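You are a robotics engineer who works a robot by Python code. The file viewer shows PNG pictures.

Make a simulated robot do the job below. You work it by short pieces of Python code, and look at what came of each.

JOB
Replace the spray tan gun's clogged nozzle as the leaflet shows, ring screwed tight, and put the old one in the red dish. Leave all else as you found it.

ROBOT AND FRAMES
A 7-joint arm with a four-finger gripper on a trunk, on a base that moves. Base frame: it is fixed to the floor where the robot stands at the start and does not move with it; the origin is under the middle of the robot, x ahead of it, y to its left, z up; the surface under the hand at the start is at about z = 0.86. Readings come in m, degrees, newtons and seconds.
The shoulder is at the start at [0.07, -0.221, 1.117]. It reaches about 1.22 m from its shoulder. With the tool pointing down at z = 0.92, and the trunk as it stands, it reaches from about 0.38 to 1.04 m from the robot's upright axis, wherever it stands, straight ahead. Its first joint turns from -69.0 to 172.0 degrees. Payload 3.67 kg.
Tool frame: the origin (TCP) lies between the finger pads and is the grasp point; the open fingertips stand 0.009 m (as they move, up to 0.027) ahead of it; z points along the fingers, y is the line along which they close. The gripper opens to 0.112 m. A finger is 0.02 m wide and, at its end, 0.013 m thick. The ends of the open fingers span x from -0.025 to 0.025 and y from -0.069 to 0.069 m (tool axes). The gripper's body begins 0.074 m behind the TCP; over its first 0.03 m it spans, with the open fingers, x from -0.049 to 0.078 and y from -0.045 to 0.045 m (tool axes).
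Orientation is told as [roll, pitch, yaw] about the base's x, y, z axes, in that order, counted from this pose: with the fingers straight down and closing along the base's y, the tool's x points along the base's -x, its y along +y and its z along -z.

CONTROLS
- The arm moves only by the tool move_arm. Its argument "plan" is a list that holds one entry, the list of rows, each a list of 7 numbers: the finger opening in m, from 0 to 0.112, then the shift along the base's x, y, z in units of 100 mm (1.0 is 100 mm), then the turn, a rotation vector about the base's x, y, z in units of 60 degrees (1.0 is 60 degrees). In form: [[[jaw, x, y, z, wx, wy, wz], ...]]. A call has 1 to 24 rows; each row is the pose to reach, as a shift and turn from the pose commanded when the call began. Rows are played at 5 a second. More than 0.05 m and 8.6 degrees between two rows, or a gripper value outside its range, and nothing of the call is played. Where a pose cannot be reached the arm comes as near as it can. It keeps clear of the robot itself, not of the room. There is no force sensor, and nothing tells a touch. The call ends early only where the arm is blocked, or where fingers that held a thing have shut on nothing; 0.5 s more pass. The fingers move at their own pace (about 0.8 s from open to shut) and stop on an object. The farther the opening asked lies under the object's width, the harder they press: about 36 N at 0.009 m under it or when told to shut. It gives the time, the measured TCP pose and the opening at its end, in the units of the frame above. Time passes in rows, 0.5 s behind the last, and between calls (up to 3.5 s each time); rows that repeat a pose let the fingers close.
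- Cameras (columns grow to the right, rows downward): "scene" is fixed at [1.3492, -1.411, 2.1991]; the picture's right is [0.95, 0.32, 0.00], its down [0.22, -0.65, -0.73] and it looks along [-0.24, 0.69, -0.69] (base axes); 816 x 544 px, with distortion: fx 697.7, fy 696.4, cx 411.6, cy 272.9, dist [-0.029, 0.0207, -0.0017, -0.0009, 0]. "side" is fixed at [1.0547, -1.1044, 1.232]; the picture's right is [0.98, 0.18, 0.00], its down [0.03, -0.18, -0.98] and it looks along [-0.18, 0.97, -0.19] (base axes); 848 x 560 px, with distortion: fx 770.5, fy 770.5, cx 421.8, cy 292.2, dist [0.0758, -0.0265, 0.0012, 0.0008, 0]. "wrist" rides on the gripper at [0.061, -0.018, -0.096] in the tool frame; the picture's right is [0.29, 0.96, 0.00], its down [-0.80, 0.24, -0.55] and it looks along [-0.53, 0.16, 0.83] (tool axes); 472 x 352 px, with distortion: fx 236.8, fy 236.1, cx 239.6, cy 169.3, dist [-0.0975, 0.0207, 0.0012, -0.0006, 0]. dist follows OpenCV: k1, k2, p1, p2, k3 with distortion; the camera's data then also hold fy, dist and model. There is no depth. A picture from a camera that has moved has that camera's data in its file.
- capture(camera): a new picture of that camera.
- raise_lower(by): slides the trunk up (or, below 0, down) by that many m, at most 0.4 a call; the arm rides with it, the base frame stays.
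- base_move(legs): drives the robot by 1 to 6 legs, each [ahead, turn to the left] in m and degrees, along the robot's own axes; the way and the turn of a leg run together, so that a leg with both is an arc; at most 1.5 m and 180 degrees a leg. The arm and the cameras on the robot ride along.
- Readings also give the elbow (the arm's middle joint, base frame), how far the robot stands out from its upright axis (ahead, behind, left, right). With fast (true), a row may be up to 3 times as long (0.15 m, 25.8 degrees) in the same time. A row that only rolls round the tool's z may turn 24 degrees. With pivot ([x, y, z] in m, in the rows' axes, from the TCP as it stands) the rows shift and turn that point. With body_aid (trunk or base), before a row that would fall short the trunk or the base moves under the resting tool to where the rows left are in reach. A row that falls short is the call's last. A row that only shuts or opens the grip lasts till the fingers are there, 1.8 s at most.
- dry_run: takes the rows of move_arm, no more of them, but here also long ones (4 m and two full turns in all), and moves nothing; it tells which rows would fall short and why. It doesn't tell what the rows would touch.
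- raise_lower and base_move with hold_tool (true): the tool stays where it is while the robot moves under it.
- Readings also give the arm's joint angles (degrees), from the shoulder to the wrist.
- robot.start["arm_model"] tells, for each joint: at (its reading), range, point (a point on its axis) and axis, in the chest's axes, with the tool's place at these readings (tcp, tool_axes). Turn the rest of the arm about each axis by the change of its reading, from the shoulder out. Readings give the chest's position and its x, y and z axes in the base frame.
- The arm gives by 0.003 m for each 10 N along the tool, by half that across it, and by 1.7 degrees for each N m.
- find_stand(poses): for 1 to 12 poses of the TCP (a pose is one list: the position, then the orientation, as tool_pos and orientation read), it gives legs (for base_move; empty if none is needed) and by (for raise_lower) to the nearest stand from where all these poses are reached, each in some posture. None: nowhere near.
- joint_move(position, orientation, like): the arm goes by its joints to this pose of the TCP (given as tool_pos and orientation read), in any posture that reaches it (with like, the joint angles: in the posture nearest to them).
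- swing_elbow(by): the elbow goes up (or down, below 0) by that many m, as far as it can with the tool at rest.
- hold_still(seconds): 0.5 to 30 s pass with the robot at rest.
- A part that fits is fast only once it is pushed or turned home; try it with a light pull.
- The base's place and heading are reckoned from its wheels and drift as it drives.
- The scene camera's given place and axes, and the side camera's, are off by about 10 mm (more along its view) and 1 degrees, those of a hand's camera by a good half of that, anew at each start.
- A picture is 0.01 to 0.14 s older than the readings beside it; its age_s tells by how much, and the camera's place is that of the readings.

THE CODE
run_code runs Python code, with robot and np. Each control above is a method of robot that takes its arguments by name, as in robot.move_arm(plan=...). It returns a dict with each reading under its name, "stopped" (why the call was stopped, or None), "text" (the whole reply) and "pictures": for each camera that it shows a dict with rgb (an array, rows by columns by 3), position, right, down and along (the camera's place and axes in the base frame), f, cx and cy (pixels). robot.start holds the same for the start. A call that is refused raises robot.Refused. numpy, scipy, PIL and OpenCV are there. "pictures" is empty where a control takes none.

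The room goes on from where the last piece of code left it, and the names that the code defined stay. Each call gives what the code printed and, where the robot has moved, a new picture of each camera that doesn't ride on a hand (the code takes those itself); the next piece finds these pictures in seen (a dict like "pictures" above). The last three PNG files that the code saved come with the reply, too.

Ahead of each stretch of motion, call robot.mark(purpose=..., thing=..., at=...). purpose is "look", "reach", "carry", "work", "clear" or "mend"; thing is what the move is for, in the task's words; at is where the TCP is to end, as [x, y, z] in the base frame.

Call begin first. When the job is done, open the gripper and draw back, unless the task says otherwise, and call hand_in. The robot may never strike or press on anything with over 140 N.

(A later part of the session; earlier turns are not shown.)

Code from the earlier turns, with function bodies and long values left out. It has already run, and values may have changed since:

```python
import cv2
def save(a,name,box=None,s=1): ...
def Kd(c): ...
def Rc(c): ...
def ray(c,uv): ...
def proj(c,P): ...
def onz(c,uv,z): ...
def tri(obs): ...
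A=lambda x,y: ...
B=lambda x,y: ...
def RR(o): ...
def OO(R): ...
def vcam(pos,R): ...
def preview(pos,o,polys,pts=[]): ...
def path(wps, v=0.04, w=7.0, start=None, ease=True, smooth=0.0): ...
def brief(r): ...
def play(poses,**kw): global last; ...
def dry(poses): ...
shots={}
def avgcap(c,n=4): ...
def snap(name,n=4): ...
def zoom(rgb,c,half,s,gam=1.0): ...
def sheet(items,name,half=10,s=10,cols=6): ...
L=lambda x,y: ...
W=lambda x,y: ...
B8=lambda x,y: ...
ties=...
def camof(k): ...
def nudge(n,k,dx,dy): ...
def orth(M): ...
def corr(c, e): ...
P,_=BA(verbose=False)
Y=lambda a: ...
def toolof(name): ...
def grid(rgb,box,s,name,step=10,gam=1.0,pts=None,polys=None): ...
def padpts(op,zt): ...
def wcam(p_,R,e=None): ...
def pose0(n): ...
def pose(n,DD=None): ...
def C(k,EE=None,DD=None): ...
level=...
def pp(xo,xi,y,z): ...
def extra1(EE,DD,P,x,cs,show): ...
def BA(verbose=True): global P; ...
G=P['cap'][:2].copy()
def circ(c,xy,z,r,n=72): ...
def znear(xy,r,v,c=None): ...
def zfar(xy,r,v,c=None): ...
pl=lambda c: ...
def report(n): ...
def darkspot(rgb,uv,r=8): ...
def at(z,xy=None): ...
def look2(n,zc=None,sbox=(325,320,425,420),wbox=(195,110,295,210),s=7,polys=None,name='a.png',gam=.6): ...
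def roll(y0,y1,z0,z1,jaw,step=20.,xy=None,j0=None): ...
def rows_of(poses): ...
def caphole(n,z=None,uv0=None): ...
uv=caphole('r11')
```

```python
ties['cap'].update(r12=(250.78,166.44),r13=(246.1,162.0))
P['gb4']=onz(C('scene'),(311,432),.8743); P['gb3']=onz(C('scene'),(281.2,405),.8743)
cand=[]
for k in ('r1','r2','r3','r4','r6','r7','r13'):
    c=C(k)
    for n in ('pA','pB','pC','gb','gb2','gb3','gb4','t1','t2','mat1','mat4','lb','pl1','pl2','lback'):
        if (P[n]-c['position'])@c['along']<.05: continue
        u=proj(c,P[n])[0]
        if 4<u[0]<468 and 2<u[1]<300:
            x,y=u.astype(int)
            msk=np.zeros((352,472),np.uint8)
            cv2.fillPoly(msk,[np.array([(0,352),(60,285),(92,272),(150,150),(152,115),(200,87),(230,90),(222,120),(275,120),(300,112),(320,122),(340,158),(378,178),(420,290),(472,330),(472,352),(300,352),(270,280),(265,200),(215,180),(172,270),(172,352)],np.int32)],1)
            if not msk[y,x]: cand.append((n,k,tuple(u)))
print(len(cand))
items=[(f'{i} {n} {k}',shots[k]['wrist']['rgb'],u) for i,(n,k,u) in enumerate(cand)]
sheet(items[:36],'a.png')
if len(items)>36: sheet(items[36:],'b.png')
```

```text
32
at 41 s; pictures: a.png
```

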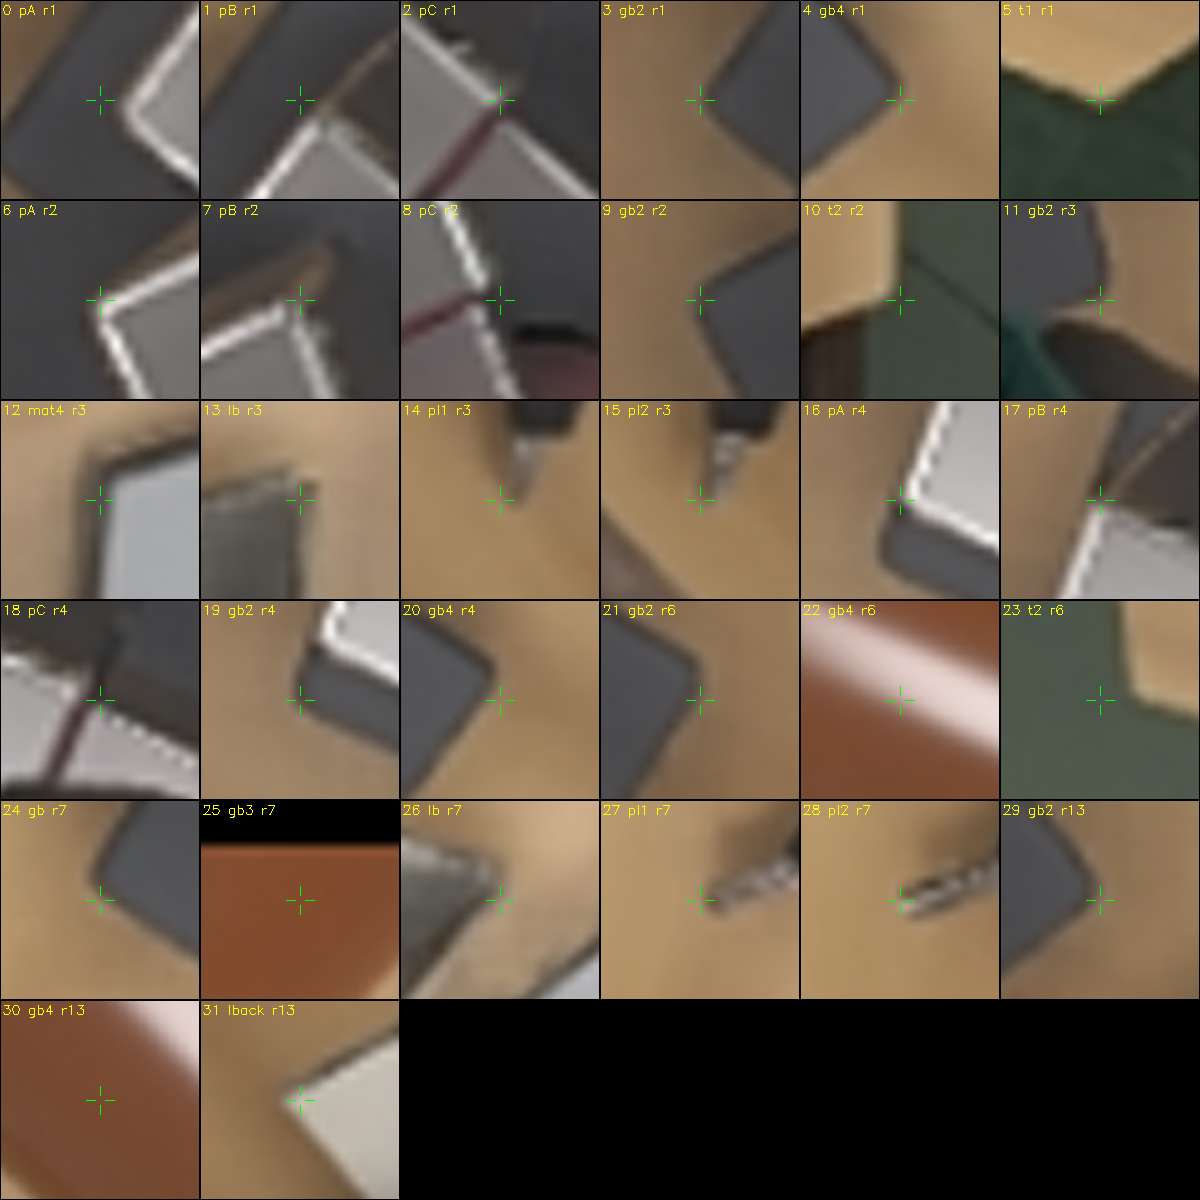

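```python
off={0:(2.1,.8),1:(2.2,1.3),2:(.5,.4),3:(.3,.1),4:(0,-.5),5:(.3,.4),6:(-.7,.5),7:(-.7,.3),8:(-.9,-1),9:(-.6,-.6),10:(-.4,-.4),11:(1,0),12:(.9,-2.3),14:(1.5,0),15:(1.5,.3),16:(.1,.1),17:(-.4,0),18:(-1.8,-1.9),19:(-.8,.8),20:(-.1,-3),21:(.2,-3.4),23:(3.1,-.4),24:(-1.2,-1.6),27:(1,.3),28:(0,.5),29:(.1,-1.2),31:(-1.8,0)}
ties['gb4']=dict(scene=(311,432)); level.append(('gb','gb4'))
for i,o in off.items():
    n,k,u=cand[i]; ties[n][k]=(u[0]+o[0],u[1]+o[1])
import time; t0=time.time(); BA(); print(time.time()-t0)
G=P['cap'][:2].copy()
grid(shots['r13']['side']['rgb'],(410,510,490,560),10,'a.png',gam=.7)
```

```text
res lb leaf [0.3056 0.9053]
  res mat4 r3 [-0.0016  0.9171]
  res gb2 r6 [0.1929 1.1653]
  res ba1 s0 [ 0.0301 -1.0732]
  res lb scene [-1.3644  0.4067]
  res pA side [-1.3948  0.2815]
[[-0.1971 -0.0969  0.0549 -0.0508 -0.7763 -0.2399  0.0649  0.1664]
 [-0.0747 -0.3066  0.2986 -0.2387 -0.0213  0.284   0.1024  0.1408]] [[-0.184  -0.3815  0.4364  0.1443  0.0904 -0.4271  0.368  -0.0689]
 [-0.3897 -0.3819 -0.0244  0.6768  0.0831 -0.1684 -0.4453 -0.0357]] [ 0.2729 -1.3451]
scene [ 12.1  -3.7 -11. ] [ 0.21  0.81 -0.75] sd [4.3 4.3 5.2] [0.14 0.14 0.11]
side [-6.7  0.3 10.6] [ 0.09 -0.08  0.17] sd [1.2 1.7 2.7] [0.11 0.09 0.13]
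wrist [-3.5 -2.9  8.1] [-0.29 -0.39  0.18] sd [0.2 0.6 1. ] [0.09 0.07 0.08]
leaf [-0.1  0.  -0.2] [-0.02  0.05  0.05] pose-cmd [ 0.4 -0.5 -2.2]
r0 [-0.5 -0.2 -0.8] [ 0.07 -0.07  0.05] pose-cmd [ 1.2 -1.7  0.1]
r1 [0.3 0.8 0.1] [ 0.04 -0.05  0.13] pose-cmd [ 1.6 -0.9 -0.8]
r10 [-0.2 -0.2 -0.1] [-0.  0. -0.] pose-cmd [ 0.2 -1.  -4.2]
r11 [ 0.1  0.  -0.1] [ 0. -0. -0.] pose-cmd [ 1.9 -1.4 -4.1]
r12 [-0.3 -0.4  0.3] [-0.  0. -0.] pose-cmd [0.9 0.6 0.5]
r13 [ 0.  -0.4  0. ] [0.16 0.   0.12] pose-cmd [ 0.6 -0.6 -0.7]
r2 [ 0.3 -0.3 -0.3] [-0.    0.04  0.07] pose-cmd [ 1.3 -1.4 -0.7]
r3 [0.  0.1 0.2] [-0.    0.03 -0.21] pose-cmd [ 1.1 -1.5 -1.6]
r4 [-0.4 -0.4 -0.1] [-0.03  0.02 -0.15] pose-cmd [ 1.2 -1.5 -3.8]
r5 [ 0.4  0.5 -0.4] [ 0. -0.  0.] pose-cmd [ 0.4 -0.5 -0.9]
r6 [0.8 0.5 0.7] [-0.08 -0.1  -0.24] pose-cmd [ 0.9 -1.5 -2.7]
r7 [-0.8  0.3  0.2] [-0.02  0.04 -0.07] pose-cmd [ 1.1 -1.1 -4. ]
r8 [-0.3 -0.1  0.2] [-0.  0. -0.] pose-cmd [ 0.9 -1.4 -3.9]
r9 [ 0.2 -0.4  0.2] [-0. -0.  0.] pose-cmd [ 0.5  0.2 -1.5]
s0 [0.2 0.2 0.1] [-0.03 -0.09  0.11] pose-cmd [ 0.7 -0.1 -0.4]
cap [ 0.893  -0.4855  1.0563] [0.0002 0.0002 0.001 ]
tip [0.8725 0.2039 0.9032] [0.0014 0.0042 0.0023]
hole [0.8536 0.1582 0.8845] [0.001  0.0009 0.0016]
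mat4 [0.841  0.0236 0.8666] [0.0009 0.001  0.0015]
mat1 [0.7138 0.0762 0.8667] [0.0013 0.0017 0.0015]
mat2 [0.7954 0.2788 0.8667] [0.0014 0.0022 0.0016]
bk1 [0.8315 0.1402 0.8844] [0.001  0.0009 0.0015]
bk2 [0.8572 0.1301 0.8844] [0.0011 0.0009 0.0015]
lb [0.8759 0.022  0.8655] [0.0009 0.001  0.0015]
lback [ 1.0532 -0.0513  0.8621] [0.0009 0.0021 0.0018]
lt [ 1.014  -0.0364  1.1248] [0.001  0.001  0.0013]
so1 [ 1.1357 -0.0378  0.9024] [0.0011 0.0018 0.0016]
so2 [ 1.188  -0.0571  0.9024] [0.0012 0.0018 0.0016]
ba1 [1.1641 0.0383 1.0147] [0.0012 0.002  0.0017]
ba2 [1.2164 0.019  1.0142] [0.0013 0.0021 0.0017]
pl1 [ 1.152  -0.194   0.8662] [0.001  0.0014 0.0016]
pl2 [ 1.1929 -0.2567  0.8663] [0.0011 0.0012 0.0016]
gb [ 0.9686 -0.4511  0.8719] [0.0005 0.0008 0.0014]
pA [ 0.9074 -0.4354  0.974 ] [0.0003 0.0004 0.0012]
pB [ 0.9232 -0.4433  0.974 ] [0.0003 0.0003 0.0012]
pC [ 0.9153 -0.4598  0.9737] [0.0003 0.0003 0.0012]
gb2 [ 0.8717 -0.4047  0.8716] [0.0004 0.0004 0.0014]
t1 [ 0.4351 -0.5849  0.8578] [0.0025 0.0013 0.0018]
t2 [ 1.0076 -0.8143  0.8576] [0.001  0.0015 0.0017]
gb4 [ 0.8844 -0.6292  0.872 ] [0.0007 0.0009 0.0014]
{'xo': (np.float64(0.0248), np.float64(0.0002)), 'xi': (np.float64(0.0051), np.float64(0.0001)), 'yo': (np.float64(0.0562), np.float64(0.0003)), 'zo': (np.float64(0.0087), np.float64(0.001)), 'y0': (np.float64(0.0338), np.float64(0.0002)), 'z0': (np.float64(0.0236), np.float64(0.001))} cost 74.97828834587143
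3.6892471313476562
at 41 s; pictures: a.png
```

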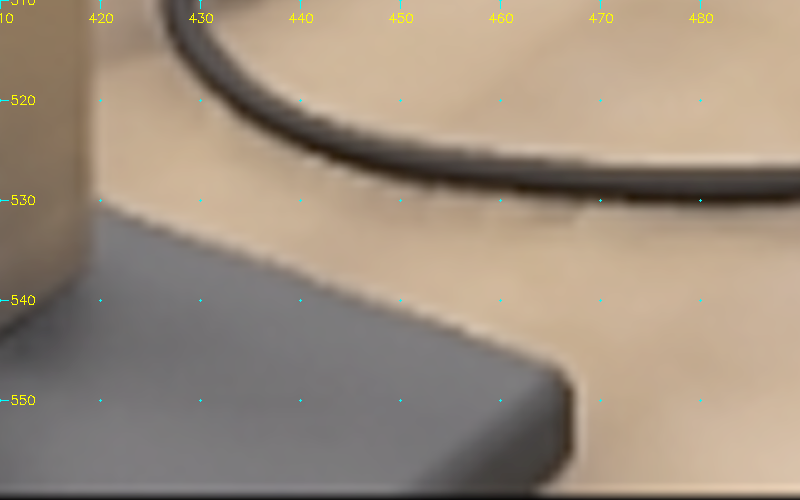

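```python
RS=np.array([.67,-.41]); CS=np.array([.715,-.305])
robot.mark(purpose='carry',thing='ring',at=[.67,-.41,.888])
GC=np.array([.8920,-.4845])
play([(0.024,at(z),Y(5)) for z in (1.071,1.079,1.090,1.103,1.115)])
d=snap('r14'); report('r14')
look2('r14',sbox=(325,310,425,420),wbox=(195,80,295,190))
```

```text
t 42.1 pos [0.8917, -0.4851, 1.1153] ori [0.0, -0.1, 4.9] open 0.0361 J [133.9, 32.7, 23.8, 63.4, -40.2, -78.7, -1.4] stopped None | cmd [ 0.892  -0.4845  1.115 ] [0. 0. 5.]
r14 pose [ 0.8916 -0.4851  1.1156] [ 0.01 -0.15  4.97] pose-cmd [-0.4 -0.6  0.6] cam-read [-0.2  0.1  0.5]
at 42 s; pictures: scene, side, a.png
```

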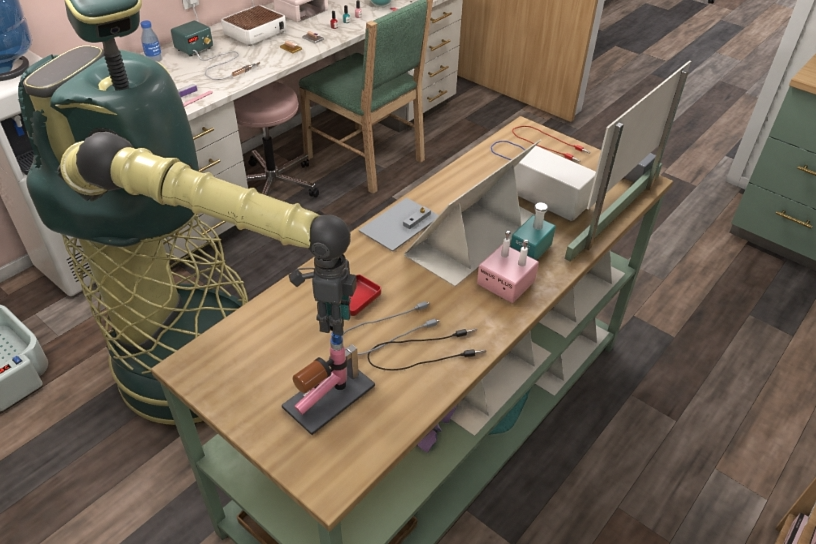

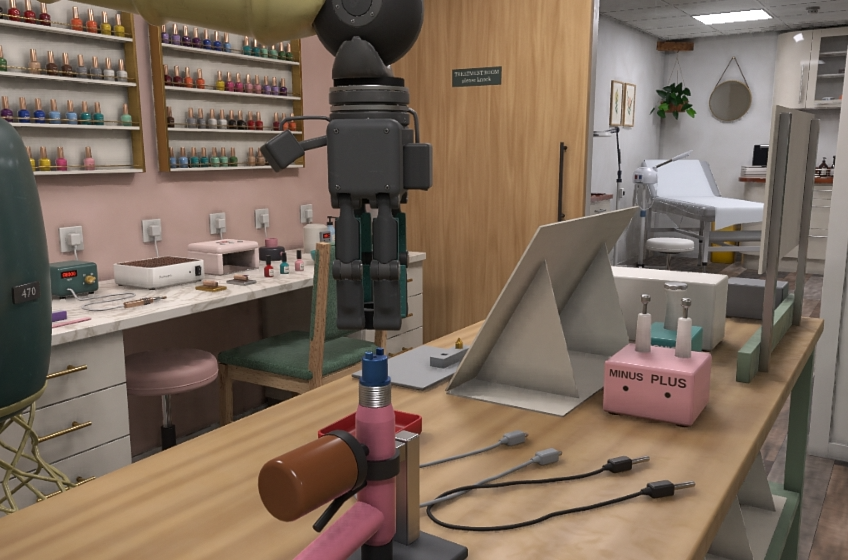

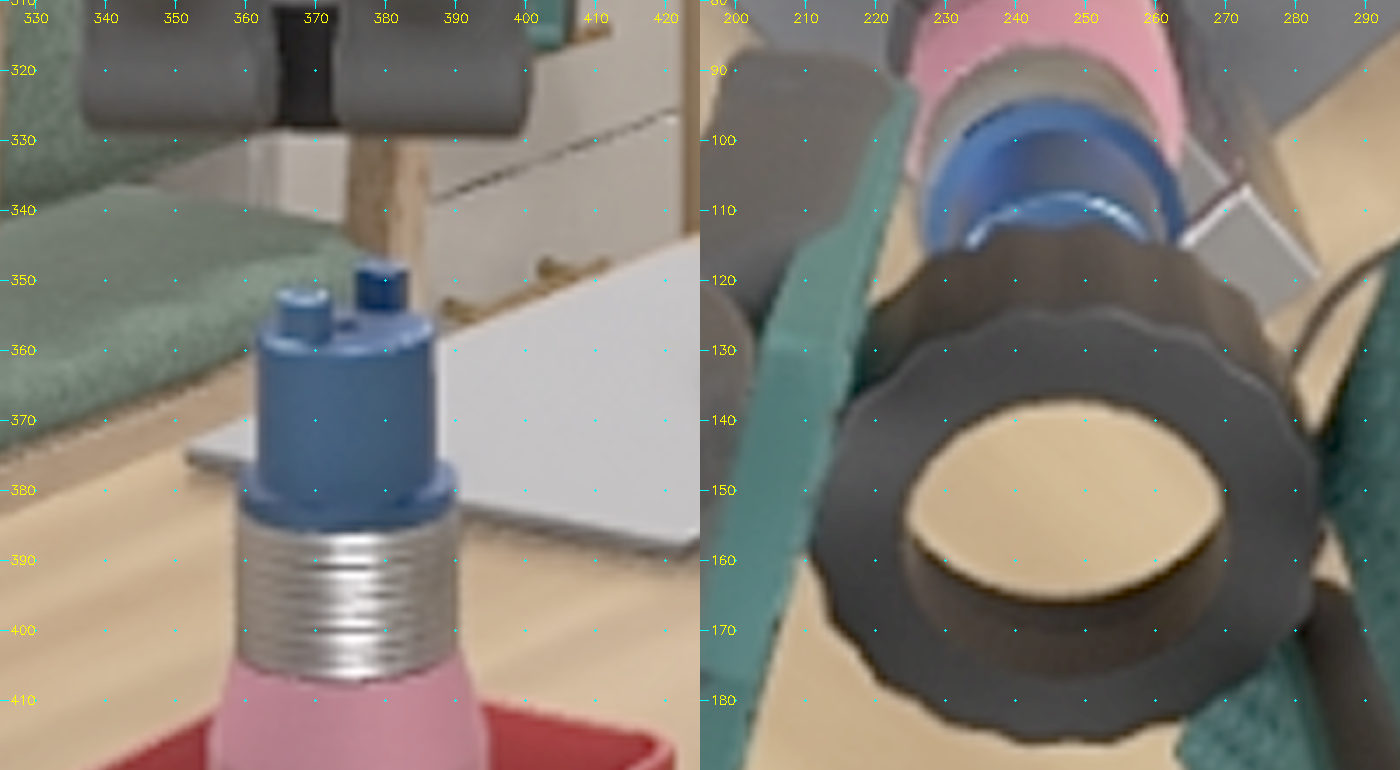

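```python
ZT=znear(G,.0135,386.4); print('thread top',ZT,'ring bottom',znear(pose('r14')[0][:2],.0185,328.4), 'rel',pose('r14')[0][2]-znear(pose('r14')[0][:2],.0185,328.4))
way=path([(0.024,(.76,-.44,1.10),Y(5)),(0.024,at(.99,RS),Y(5)),(0.024,at(.905,RS),Y(5))],smooth=1.2)+[(0.024,at(.895,RS),Y(5)),(0.024,at(.8895,RS),Y(5))]
dry(way); play(way)
d=snap('r15'); report('r15')
u=proj(C('side'),at(.87,RS))[0].round(); 
look2('r15',sbox=(u[0]-55,u[1]-85,u[0]+55,u[1]+25),wbox=(195,80,295,190))
```

```text
thread top 1.0350130867084124 ring bottom 1.0853321673911707 rel 0.03022599057175346
every row is in reach
t 45.1 pos [0.6715, -0.4101, 0.8897] ori [0.0, -0.1, 5.0] open 0.0361 J [144.4, 40.7, 9.4, 110.7, -57.0, -47.5, 23.1] stopped None | cmd [ 0.67   -0.41    0.8895] [0. 0. 5.]
r15 pose [ 0.6714 -0.4108  0.8901] [ 0.01 -0.11  4.99] pose-cmd [ 1.4 -0.8  0.6] cam-read [-0.3 -1.5  0.7]
at 45 s; pictures: scene, side, a.png
```

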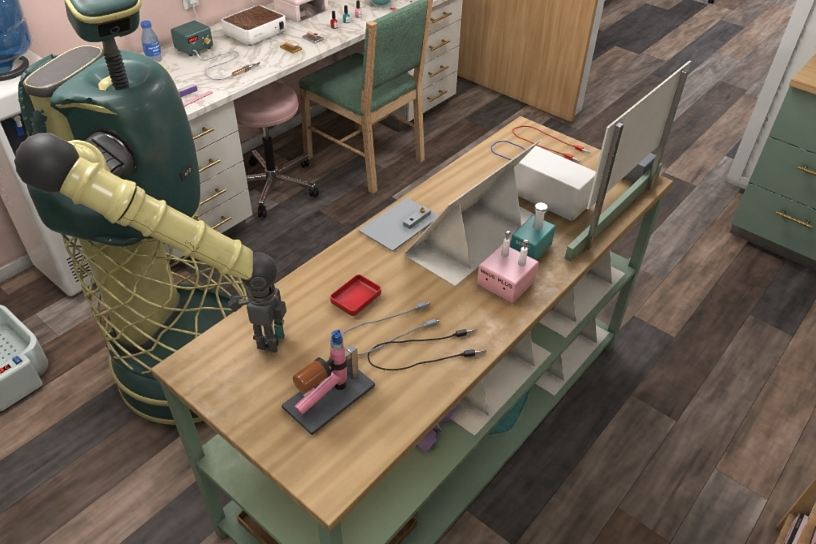

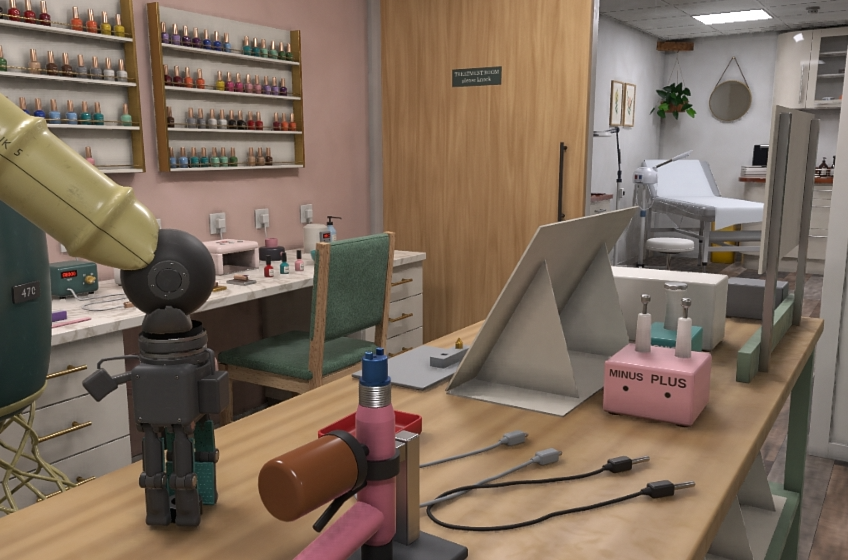

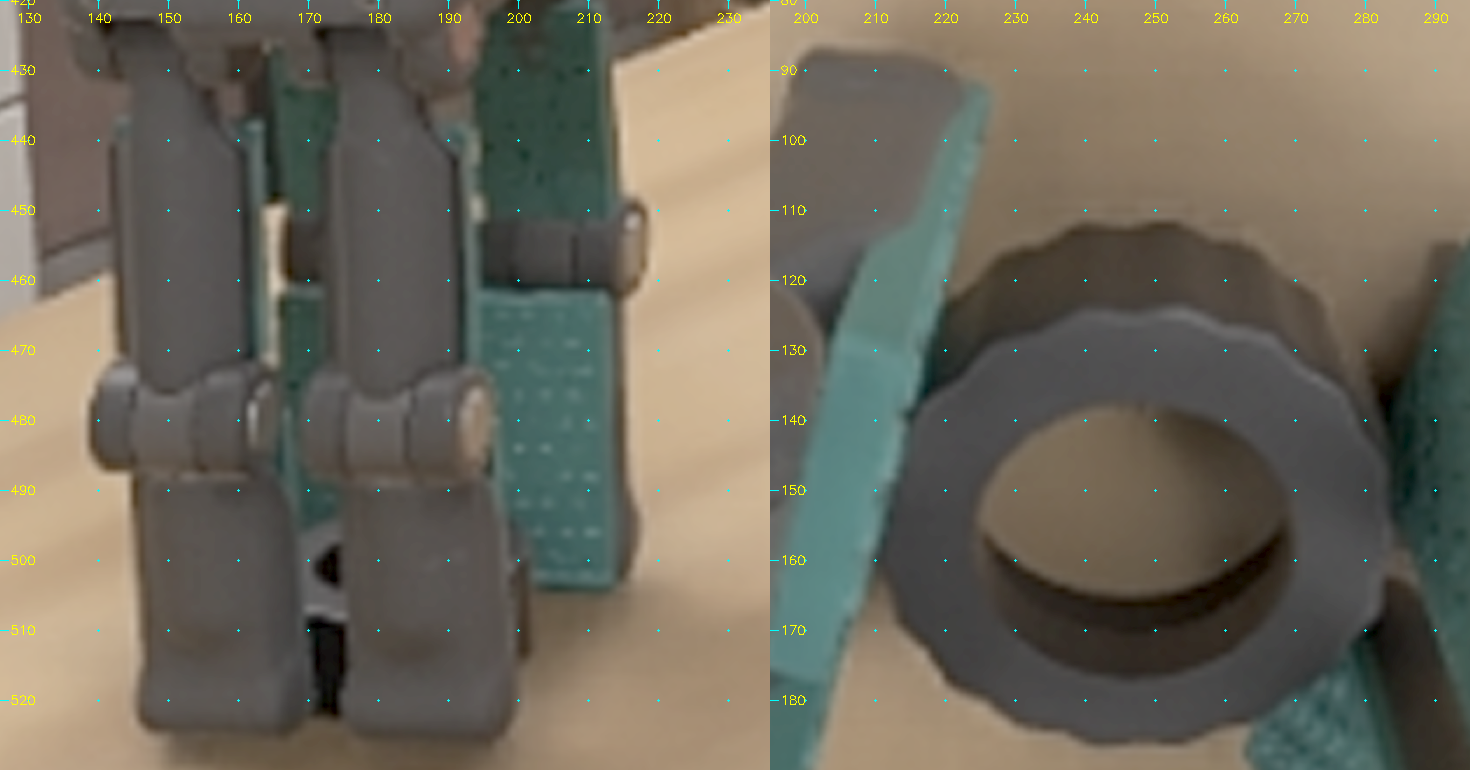

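```python
def shift(a,b,box):
    x0,y0,x1,y1=[int(v) for v in box]
    ga=cv2.GaussianBlur(cv2.cvtColor(a,cv2.COLOR_RGB2GRAY).astype(np.float32),(0,0),.7); gb=cv2.GaussianBlur(cv2.cvtColor(b,cv2.COLOR_RGB2GRAY).astype(np.float32),(0,0),.7)
    T=ga[y0:y1,x0:x1]; m=30; X0,Y0=max(0,x0-m),max(0,y0-m)
    res=cv2.matchTemplate(gb[Y0:y1+m,X0:x1+m],T,cv2.TM_CCOEFF_NORMED); _,mx,_,l=cv2.minMaxLoc(res)
    M=np.array([[1,0,X0+l[0]],[0,1,Y0+l[1]]],np.float32)
    try: mx,M=cv2.findTransformECC(T,gb,M,cv2.MOTION_TRANSLATION,(3,100,1e-6),None,1)
    except Exception as e: print('ecc fail')
    return np.array([M[0,2]-x0,M[1,2]-y0]),round(mx,3)
play([(0.024,at(.8875,RS),Y(5))])
d=snap('r16'); report('r16')
print(shift(shots['r15']['side']['rgb'],d['side']['rgb'],(135,430,220,500)))
print(shift(shots['r15']['wrist']['rgb'],d['wrist']['rgb'],(225,105,275,190)))
```

```text
t 45.5 pos [0.671, -0.4107, 0.89] ori [0.0, -0.1, 5.0] open 0.0361 J [144.4, 40.7, 9.3, 110.8, -57.0, -47.3, 23.1] stopped None | cmd [ 0.67   -0.41    0.8875] [0. 0. 5.]
r16 pose [ 0.6705 -0.4111  0.8897] [-0.02 -0.13  5.07] pose-cmd [ 0.5 -1.1  2.2] cam-read [-1.1 -0.8 -0.5]
(array([-0.5658,  0.3251], dtype=float32), 0.996)
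(array([0.0732, 0.0379], dtype=float32), 0.998)
at 46 s; pictures: scene, side
```

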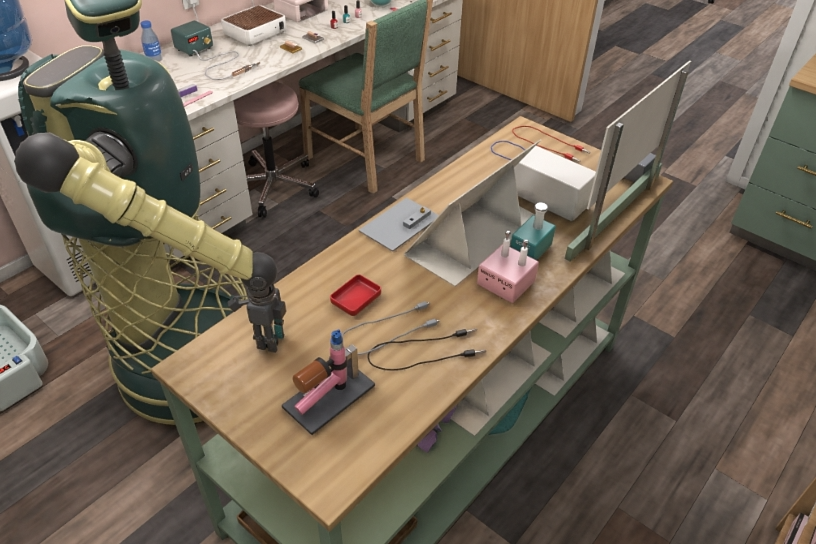

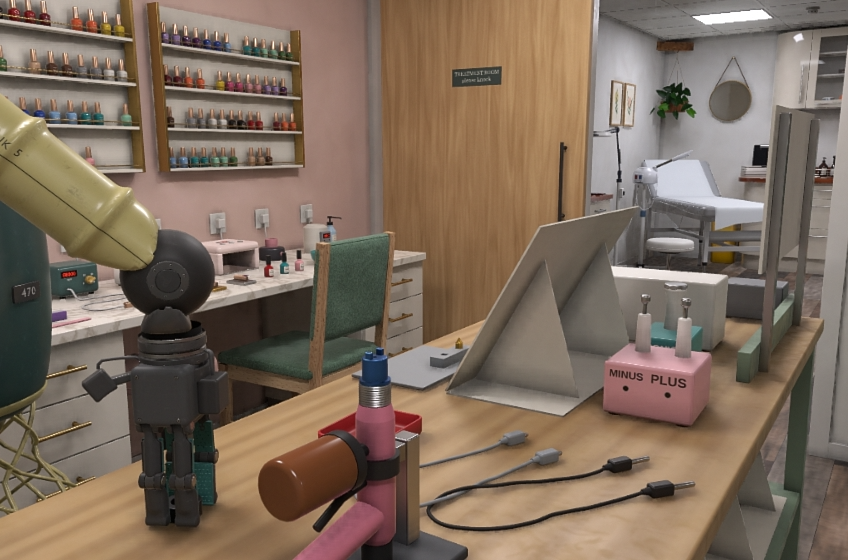

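```python
robot.mark(purpose='clear',thing='ring',at=[.67,-.41,.93])
play([(0.052,at(.8893,RS),Y(5)),(0.052,at(.890,RS),Y(5)),(0.052,at(.905,RS),Y(5)),(0.052,at(.93,RS),Y(5))])
d=snap('r17'); report('r17')
GC=np.array([.8922,-.4843])
robot.mark(purpose='reach',thing='air cap',at=[float(G[0]),float(G[1]),1.068])
way=path([(0.05,at(1.0,RS),Y(5)),(0.045,(.78,-.447,1.12),Y(5)),(0.04,at(1.125),Y(5)),(0.04,at(1.098),Y(5))],smooth=.8)+[(0.04,at(z),Y(5)) for z in (1.084,1.073,1.0685)]
play(way)
d=snap('c0'); report('c0'); caphole('c0')
look2('c0',sbox=(325,310,425,420),wbox=(195,90,295,200))
grid(shots['r17']['wrist']['rgb'],(195,70,295,170),7,'b.png',gam=.7)
```

```text
t 46.9 pos [0.6708, -0.4109, 0.9283] ori [0.1, -0.1, 5.0] open 0.0526 J [148.1, 41.4, 10.1, 110.9, -55.5, -51.4, 22.3] stopped None | cmd [ 0.67 -0.41  0.93] [0. 0. 5.]
r17 pose [ 0.6706 -0.4105  0.9294] [ 0.07 -0.14  4.99] pose-cmd [ 0.6 -0.5 -0.6] cam-read [-0.4  0.8  2.2]
t 50.2 pos [0.8925, -0.4849, 1.0678] ori [0.0, 0.0, 5.0] open 0.0405 J [132.1, 33.4, 23.2, 65.8, -40.8, -74.7, -0.7] stopped None | cmd [ 0.8922 -0.4843  1.0685] [0. 0. 5.]
c0 pose [ 0.8922 -0.4846  1.0677] [ 0.02 -0.04  5.01] pose-cmd [ 0.  -0.3 -0.8] cam-read [-0.5  0.5 -0.3]
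hole [247.4999 160.9857] [ 0.8927 -0.4845  1.0563] rel tcp [  0.5   0.1 -11.4]
at 50 s; pictures: scene, side, a.png, b.png
```

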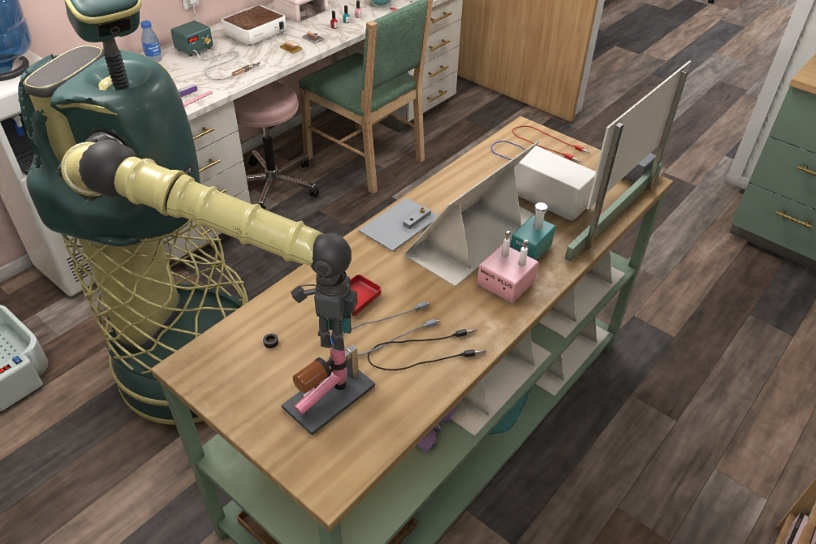

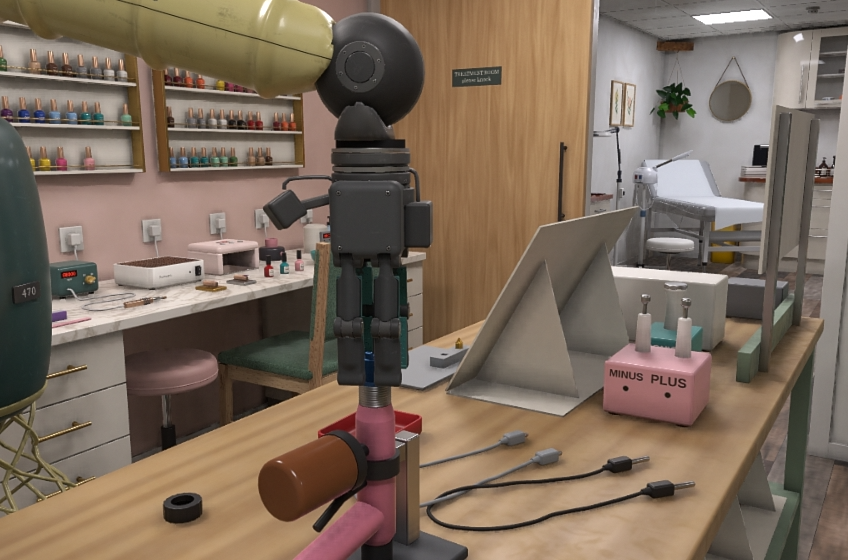

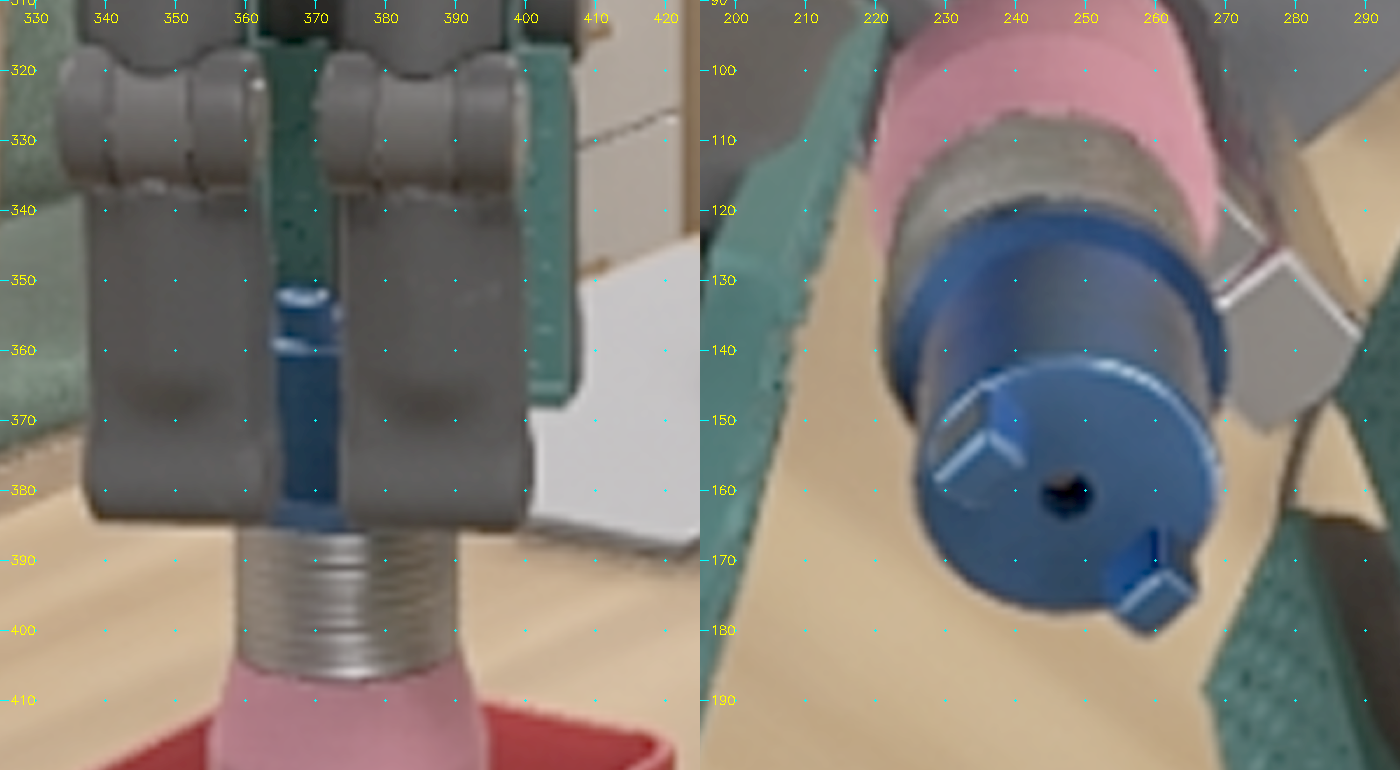

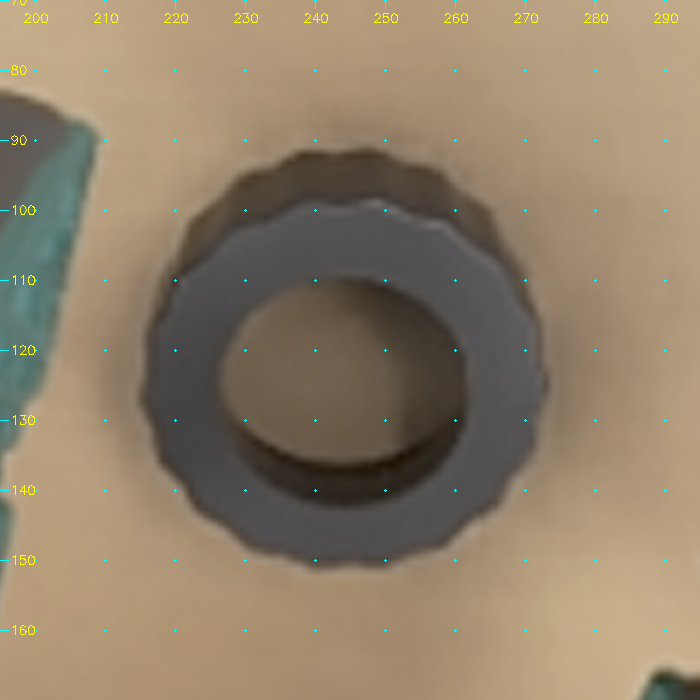

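```python
play([(0.012,at(1.0685),Y(5))])
d=snap('c1'); report('c1'); caphole('c1')
robot.mark(purpose='carry',thing='air cap',at=[.715,-.305,.894])
play([(0.012,at(z),Y(5)) for z in (1.072,1.080,1.091,1.104,1.115)])
d=snap('c2'); report('c2')
look2('c1',sbox=(325,310,425,420),wbox=(195,90,295,200))
look2('c2',sbox=(335,310,415,410),wbox=(205,80,285,180),s=9,name='b.png')
```

```text
t 50.7 pos [0.8925, -0.4849, 1.068] ori [0.1, 0.0, 5.0] open 0.019 J [132.1, 33.4, 23.2, 65.8, -40.8, -74.8, -0.7] stopped None | cmd [ 0.8922 -0.4843  1.0685] [0. 0. 5.]
c1 pose [ 0.8923 -0.4847  1.0678] [ 0.09 -0.04  5.01] pose-cmd [ 0.1 -0.4 -0.7] cam-read [-0.5  0.4 -0.4]
hole [247.0225 160.4534] [ 0.8926 -0.4848  1.0563] rel tcp [  0.3  -0.1 -11.5]
t 52.1 pos [0.8926, -0.4849, 1.1143] ori [0.1, -0.1, 5.0] open 0.019 J [134.1, 32.5, 23.1, 63.4, -39.5, -78.5, -1.8] stopped None | cmd [ 0.8922 -0.4843  1.115 ] [0. 0. 5.]
c2 pose [ 0.8915 -0.4852  1.115 ] [ 0.1  -0.15  5.03] pose-cmd [-0.7 -0.9 -0. ] cam-read [-2.3 -0.5  1.3]
at 52 s; pictures: scene, side, a.png, b.png
```

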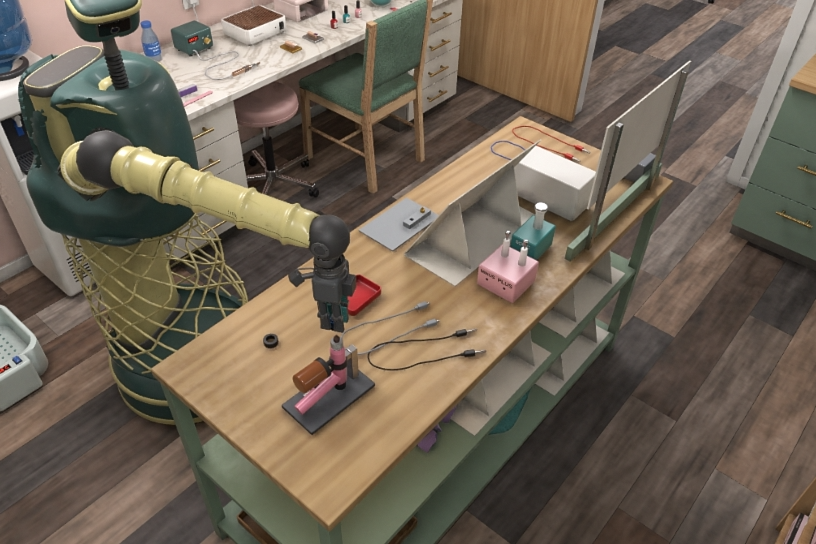

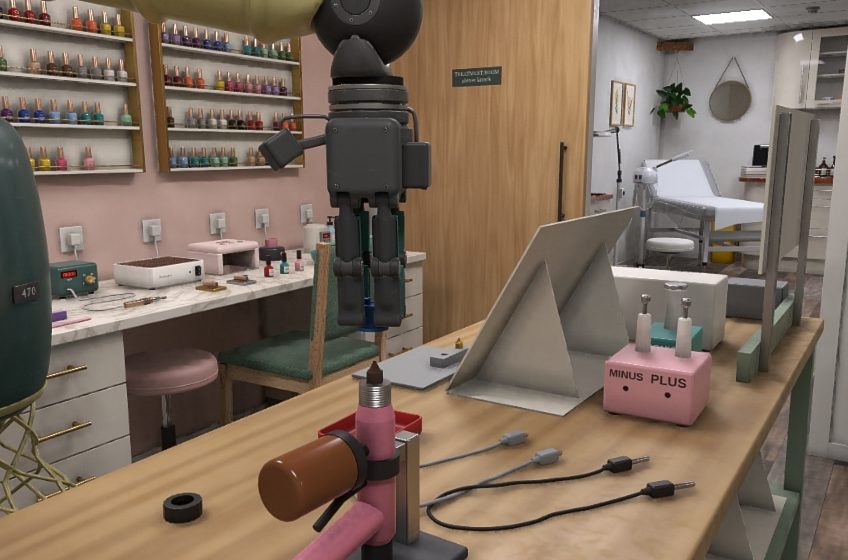

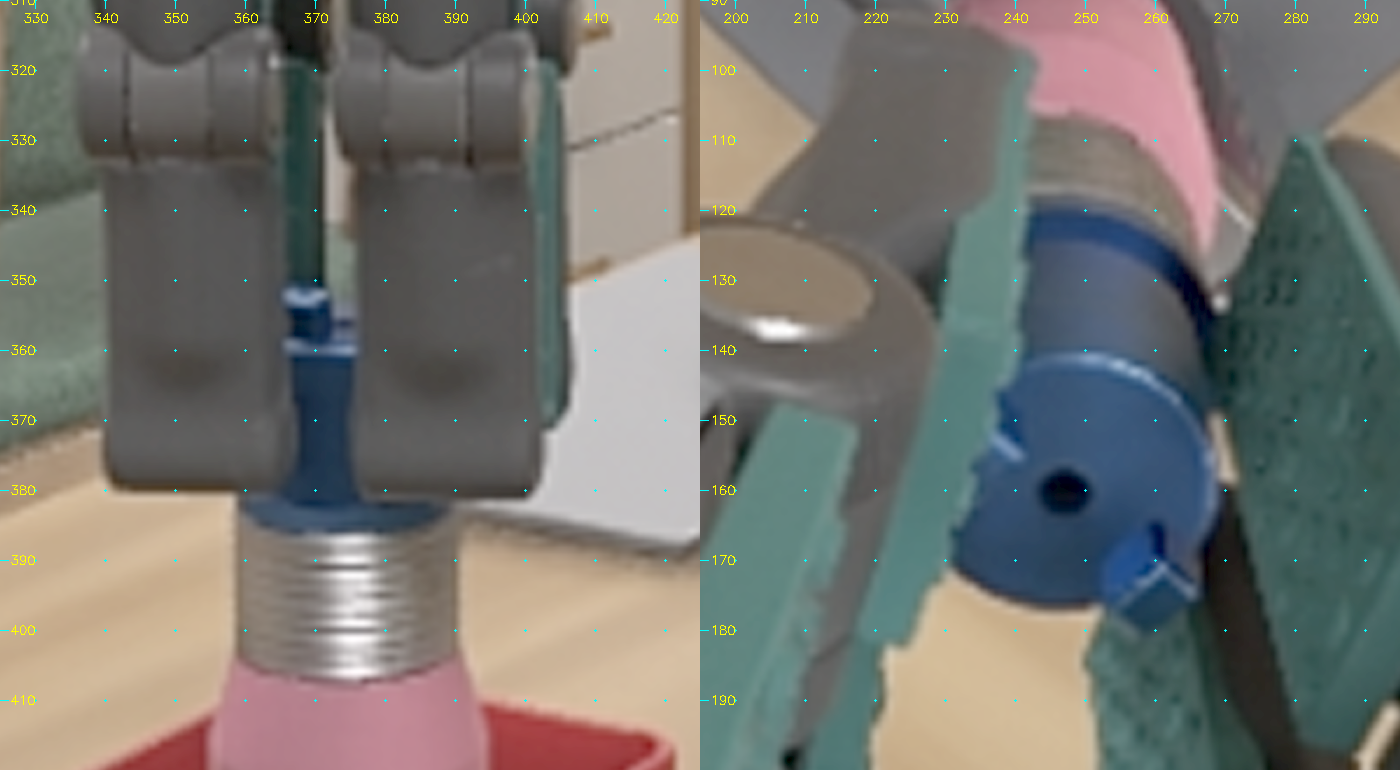

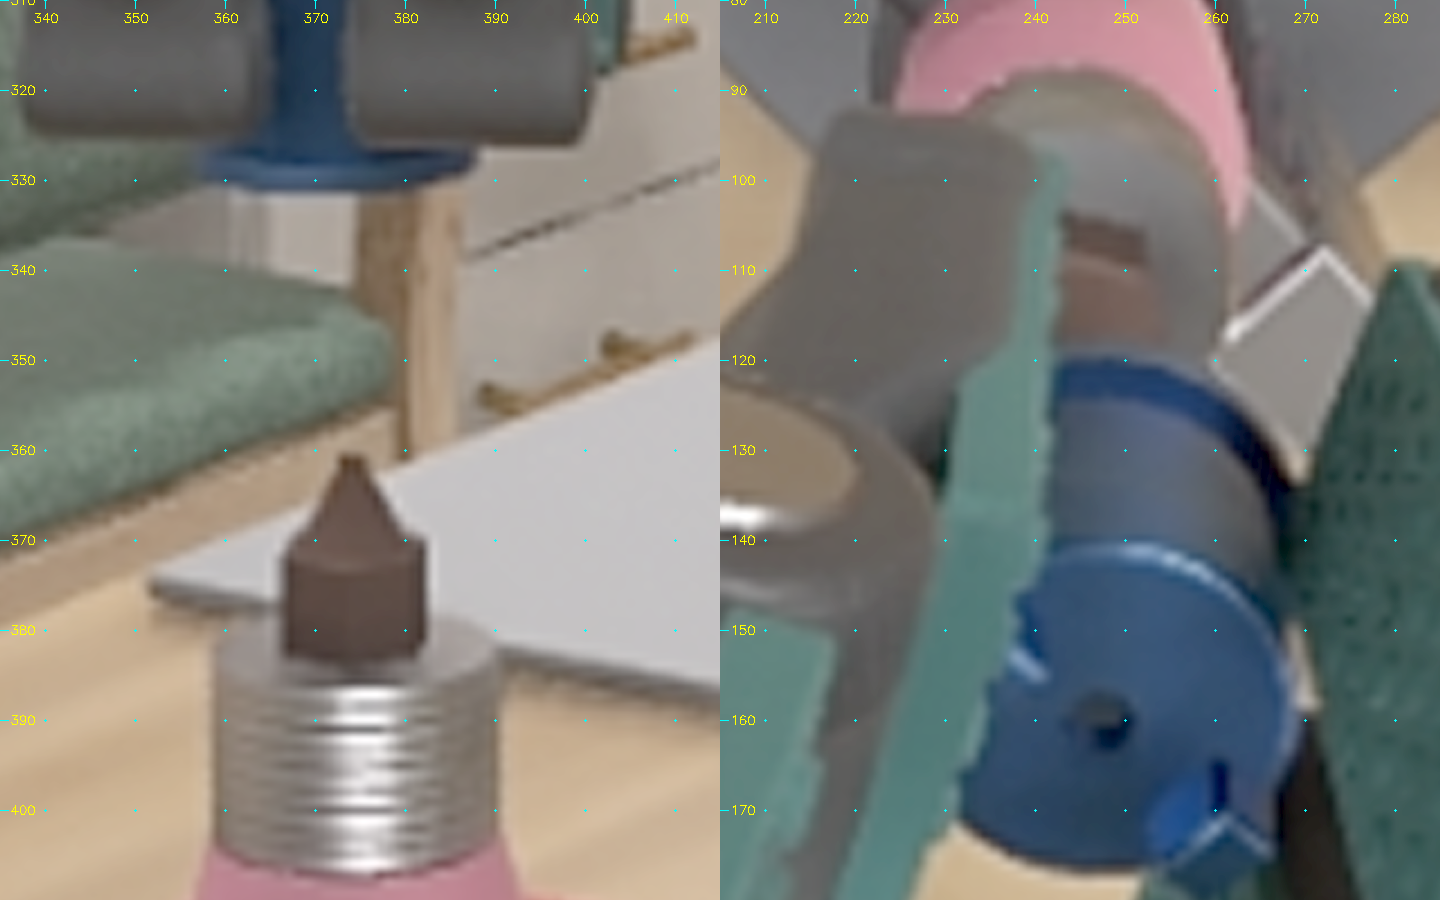

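```python
dz=znear(G,.0185,328.4)-znear(G,.0132,331.3); print(dz)
zc=.8897+max(dz,.003); print(zc)
way=path([(0.012,(.785,-.376,1.10),Y(5)),(0.012,at(.99,CS),Y(5)),(0.012,at(.908,CS),Y(5))],smooth=1.2)+[(0.012,at(.898,CS),Y(5)),(0.012,at(zc-.0012,CS),Y(5))]
play(way)
d=snap('c3'); report('c3')
u=proj(C('side'),at(.87,CS))[0].round(); 
look2('c3',sbox=(u[0]-55,u[1]-85,u[0]+55,u[1]+25),wbox=(195,80,295,190))
a=grid(d['side']['rgb'],(355,355,395,395),16,None,step=5,gam=.6); b=grid(d['side']['rgb'],(440,325,480,365),16,None,step=5,gam=.7); save(np.hstack([a,b]),'b.png')
grid(shots['leaf']['wrist']['rgb'],(225,0,330,65),12,'c.png',gam=.8)
```

```text
0.00369284404175807
0.8933928440417581
t 55.1 pos [0.715, -0.3048, 0.8928] ori [0.1, -0.1, 5.1] open 0.019 J [138.5, 30.4, 16.5, 107.7, -50.6, -45.5, 27.8] stopped None | cmd [ 0.715  -0.305   0.8922] [0. 0. 5.]
c3 pose [ 0.7145 -0.3054  0.8941] [ 0.09 -0.12  5.1 ] pose-cmd [-0.5 -0.4  1.9] cam-read [-0.9 -1.1  2.6]
at 55 s; pictures: scene, side, a.png, b.png, c.png
```

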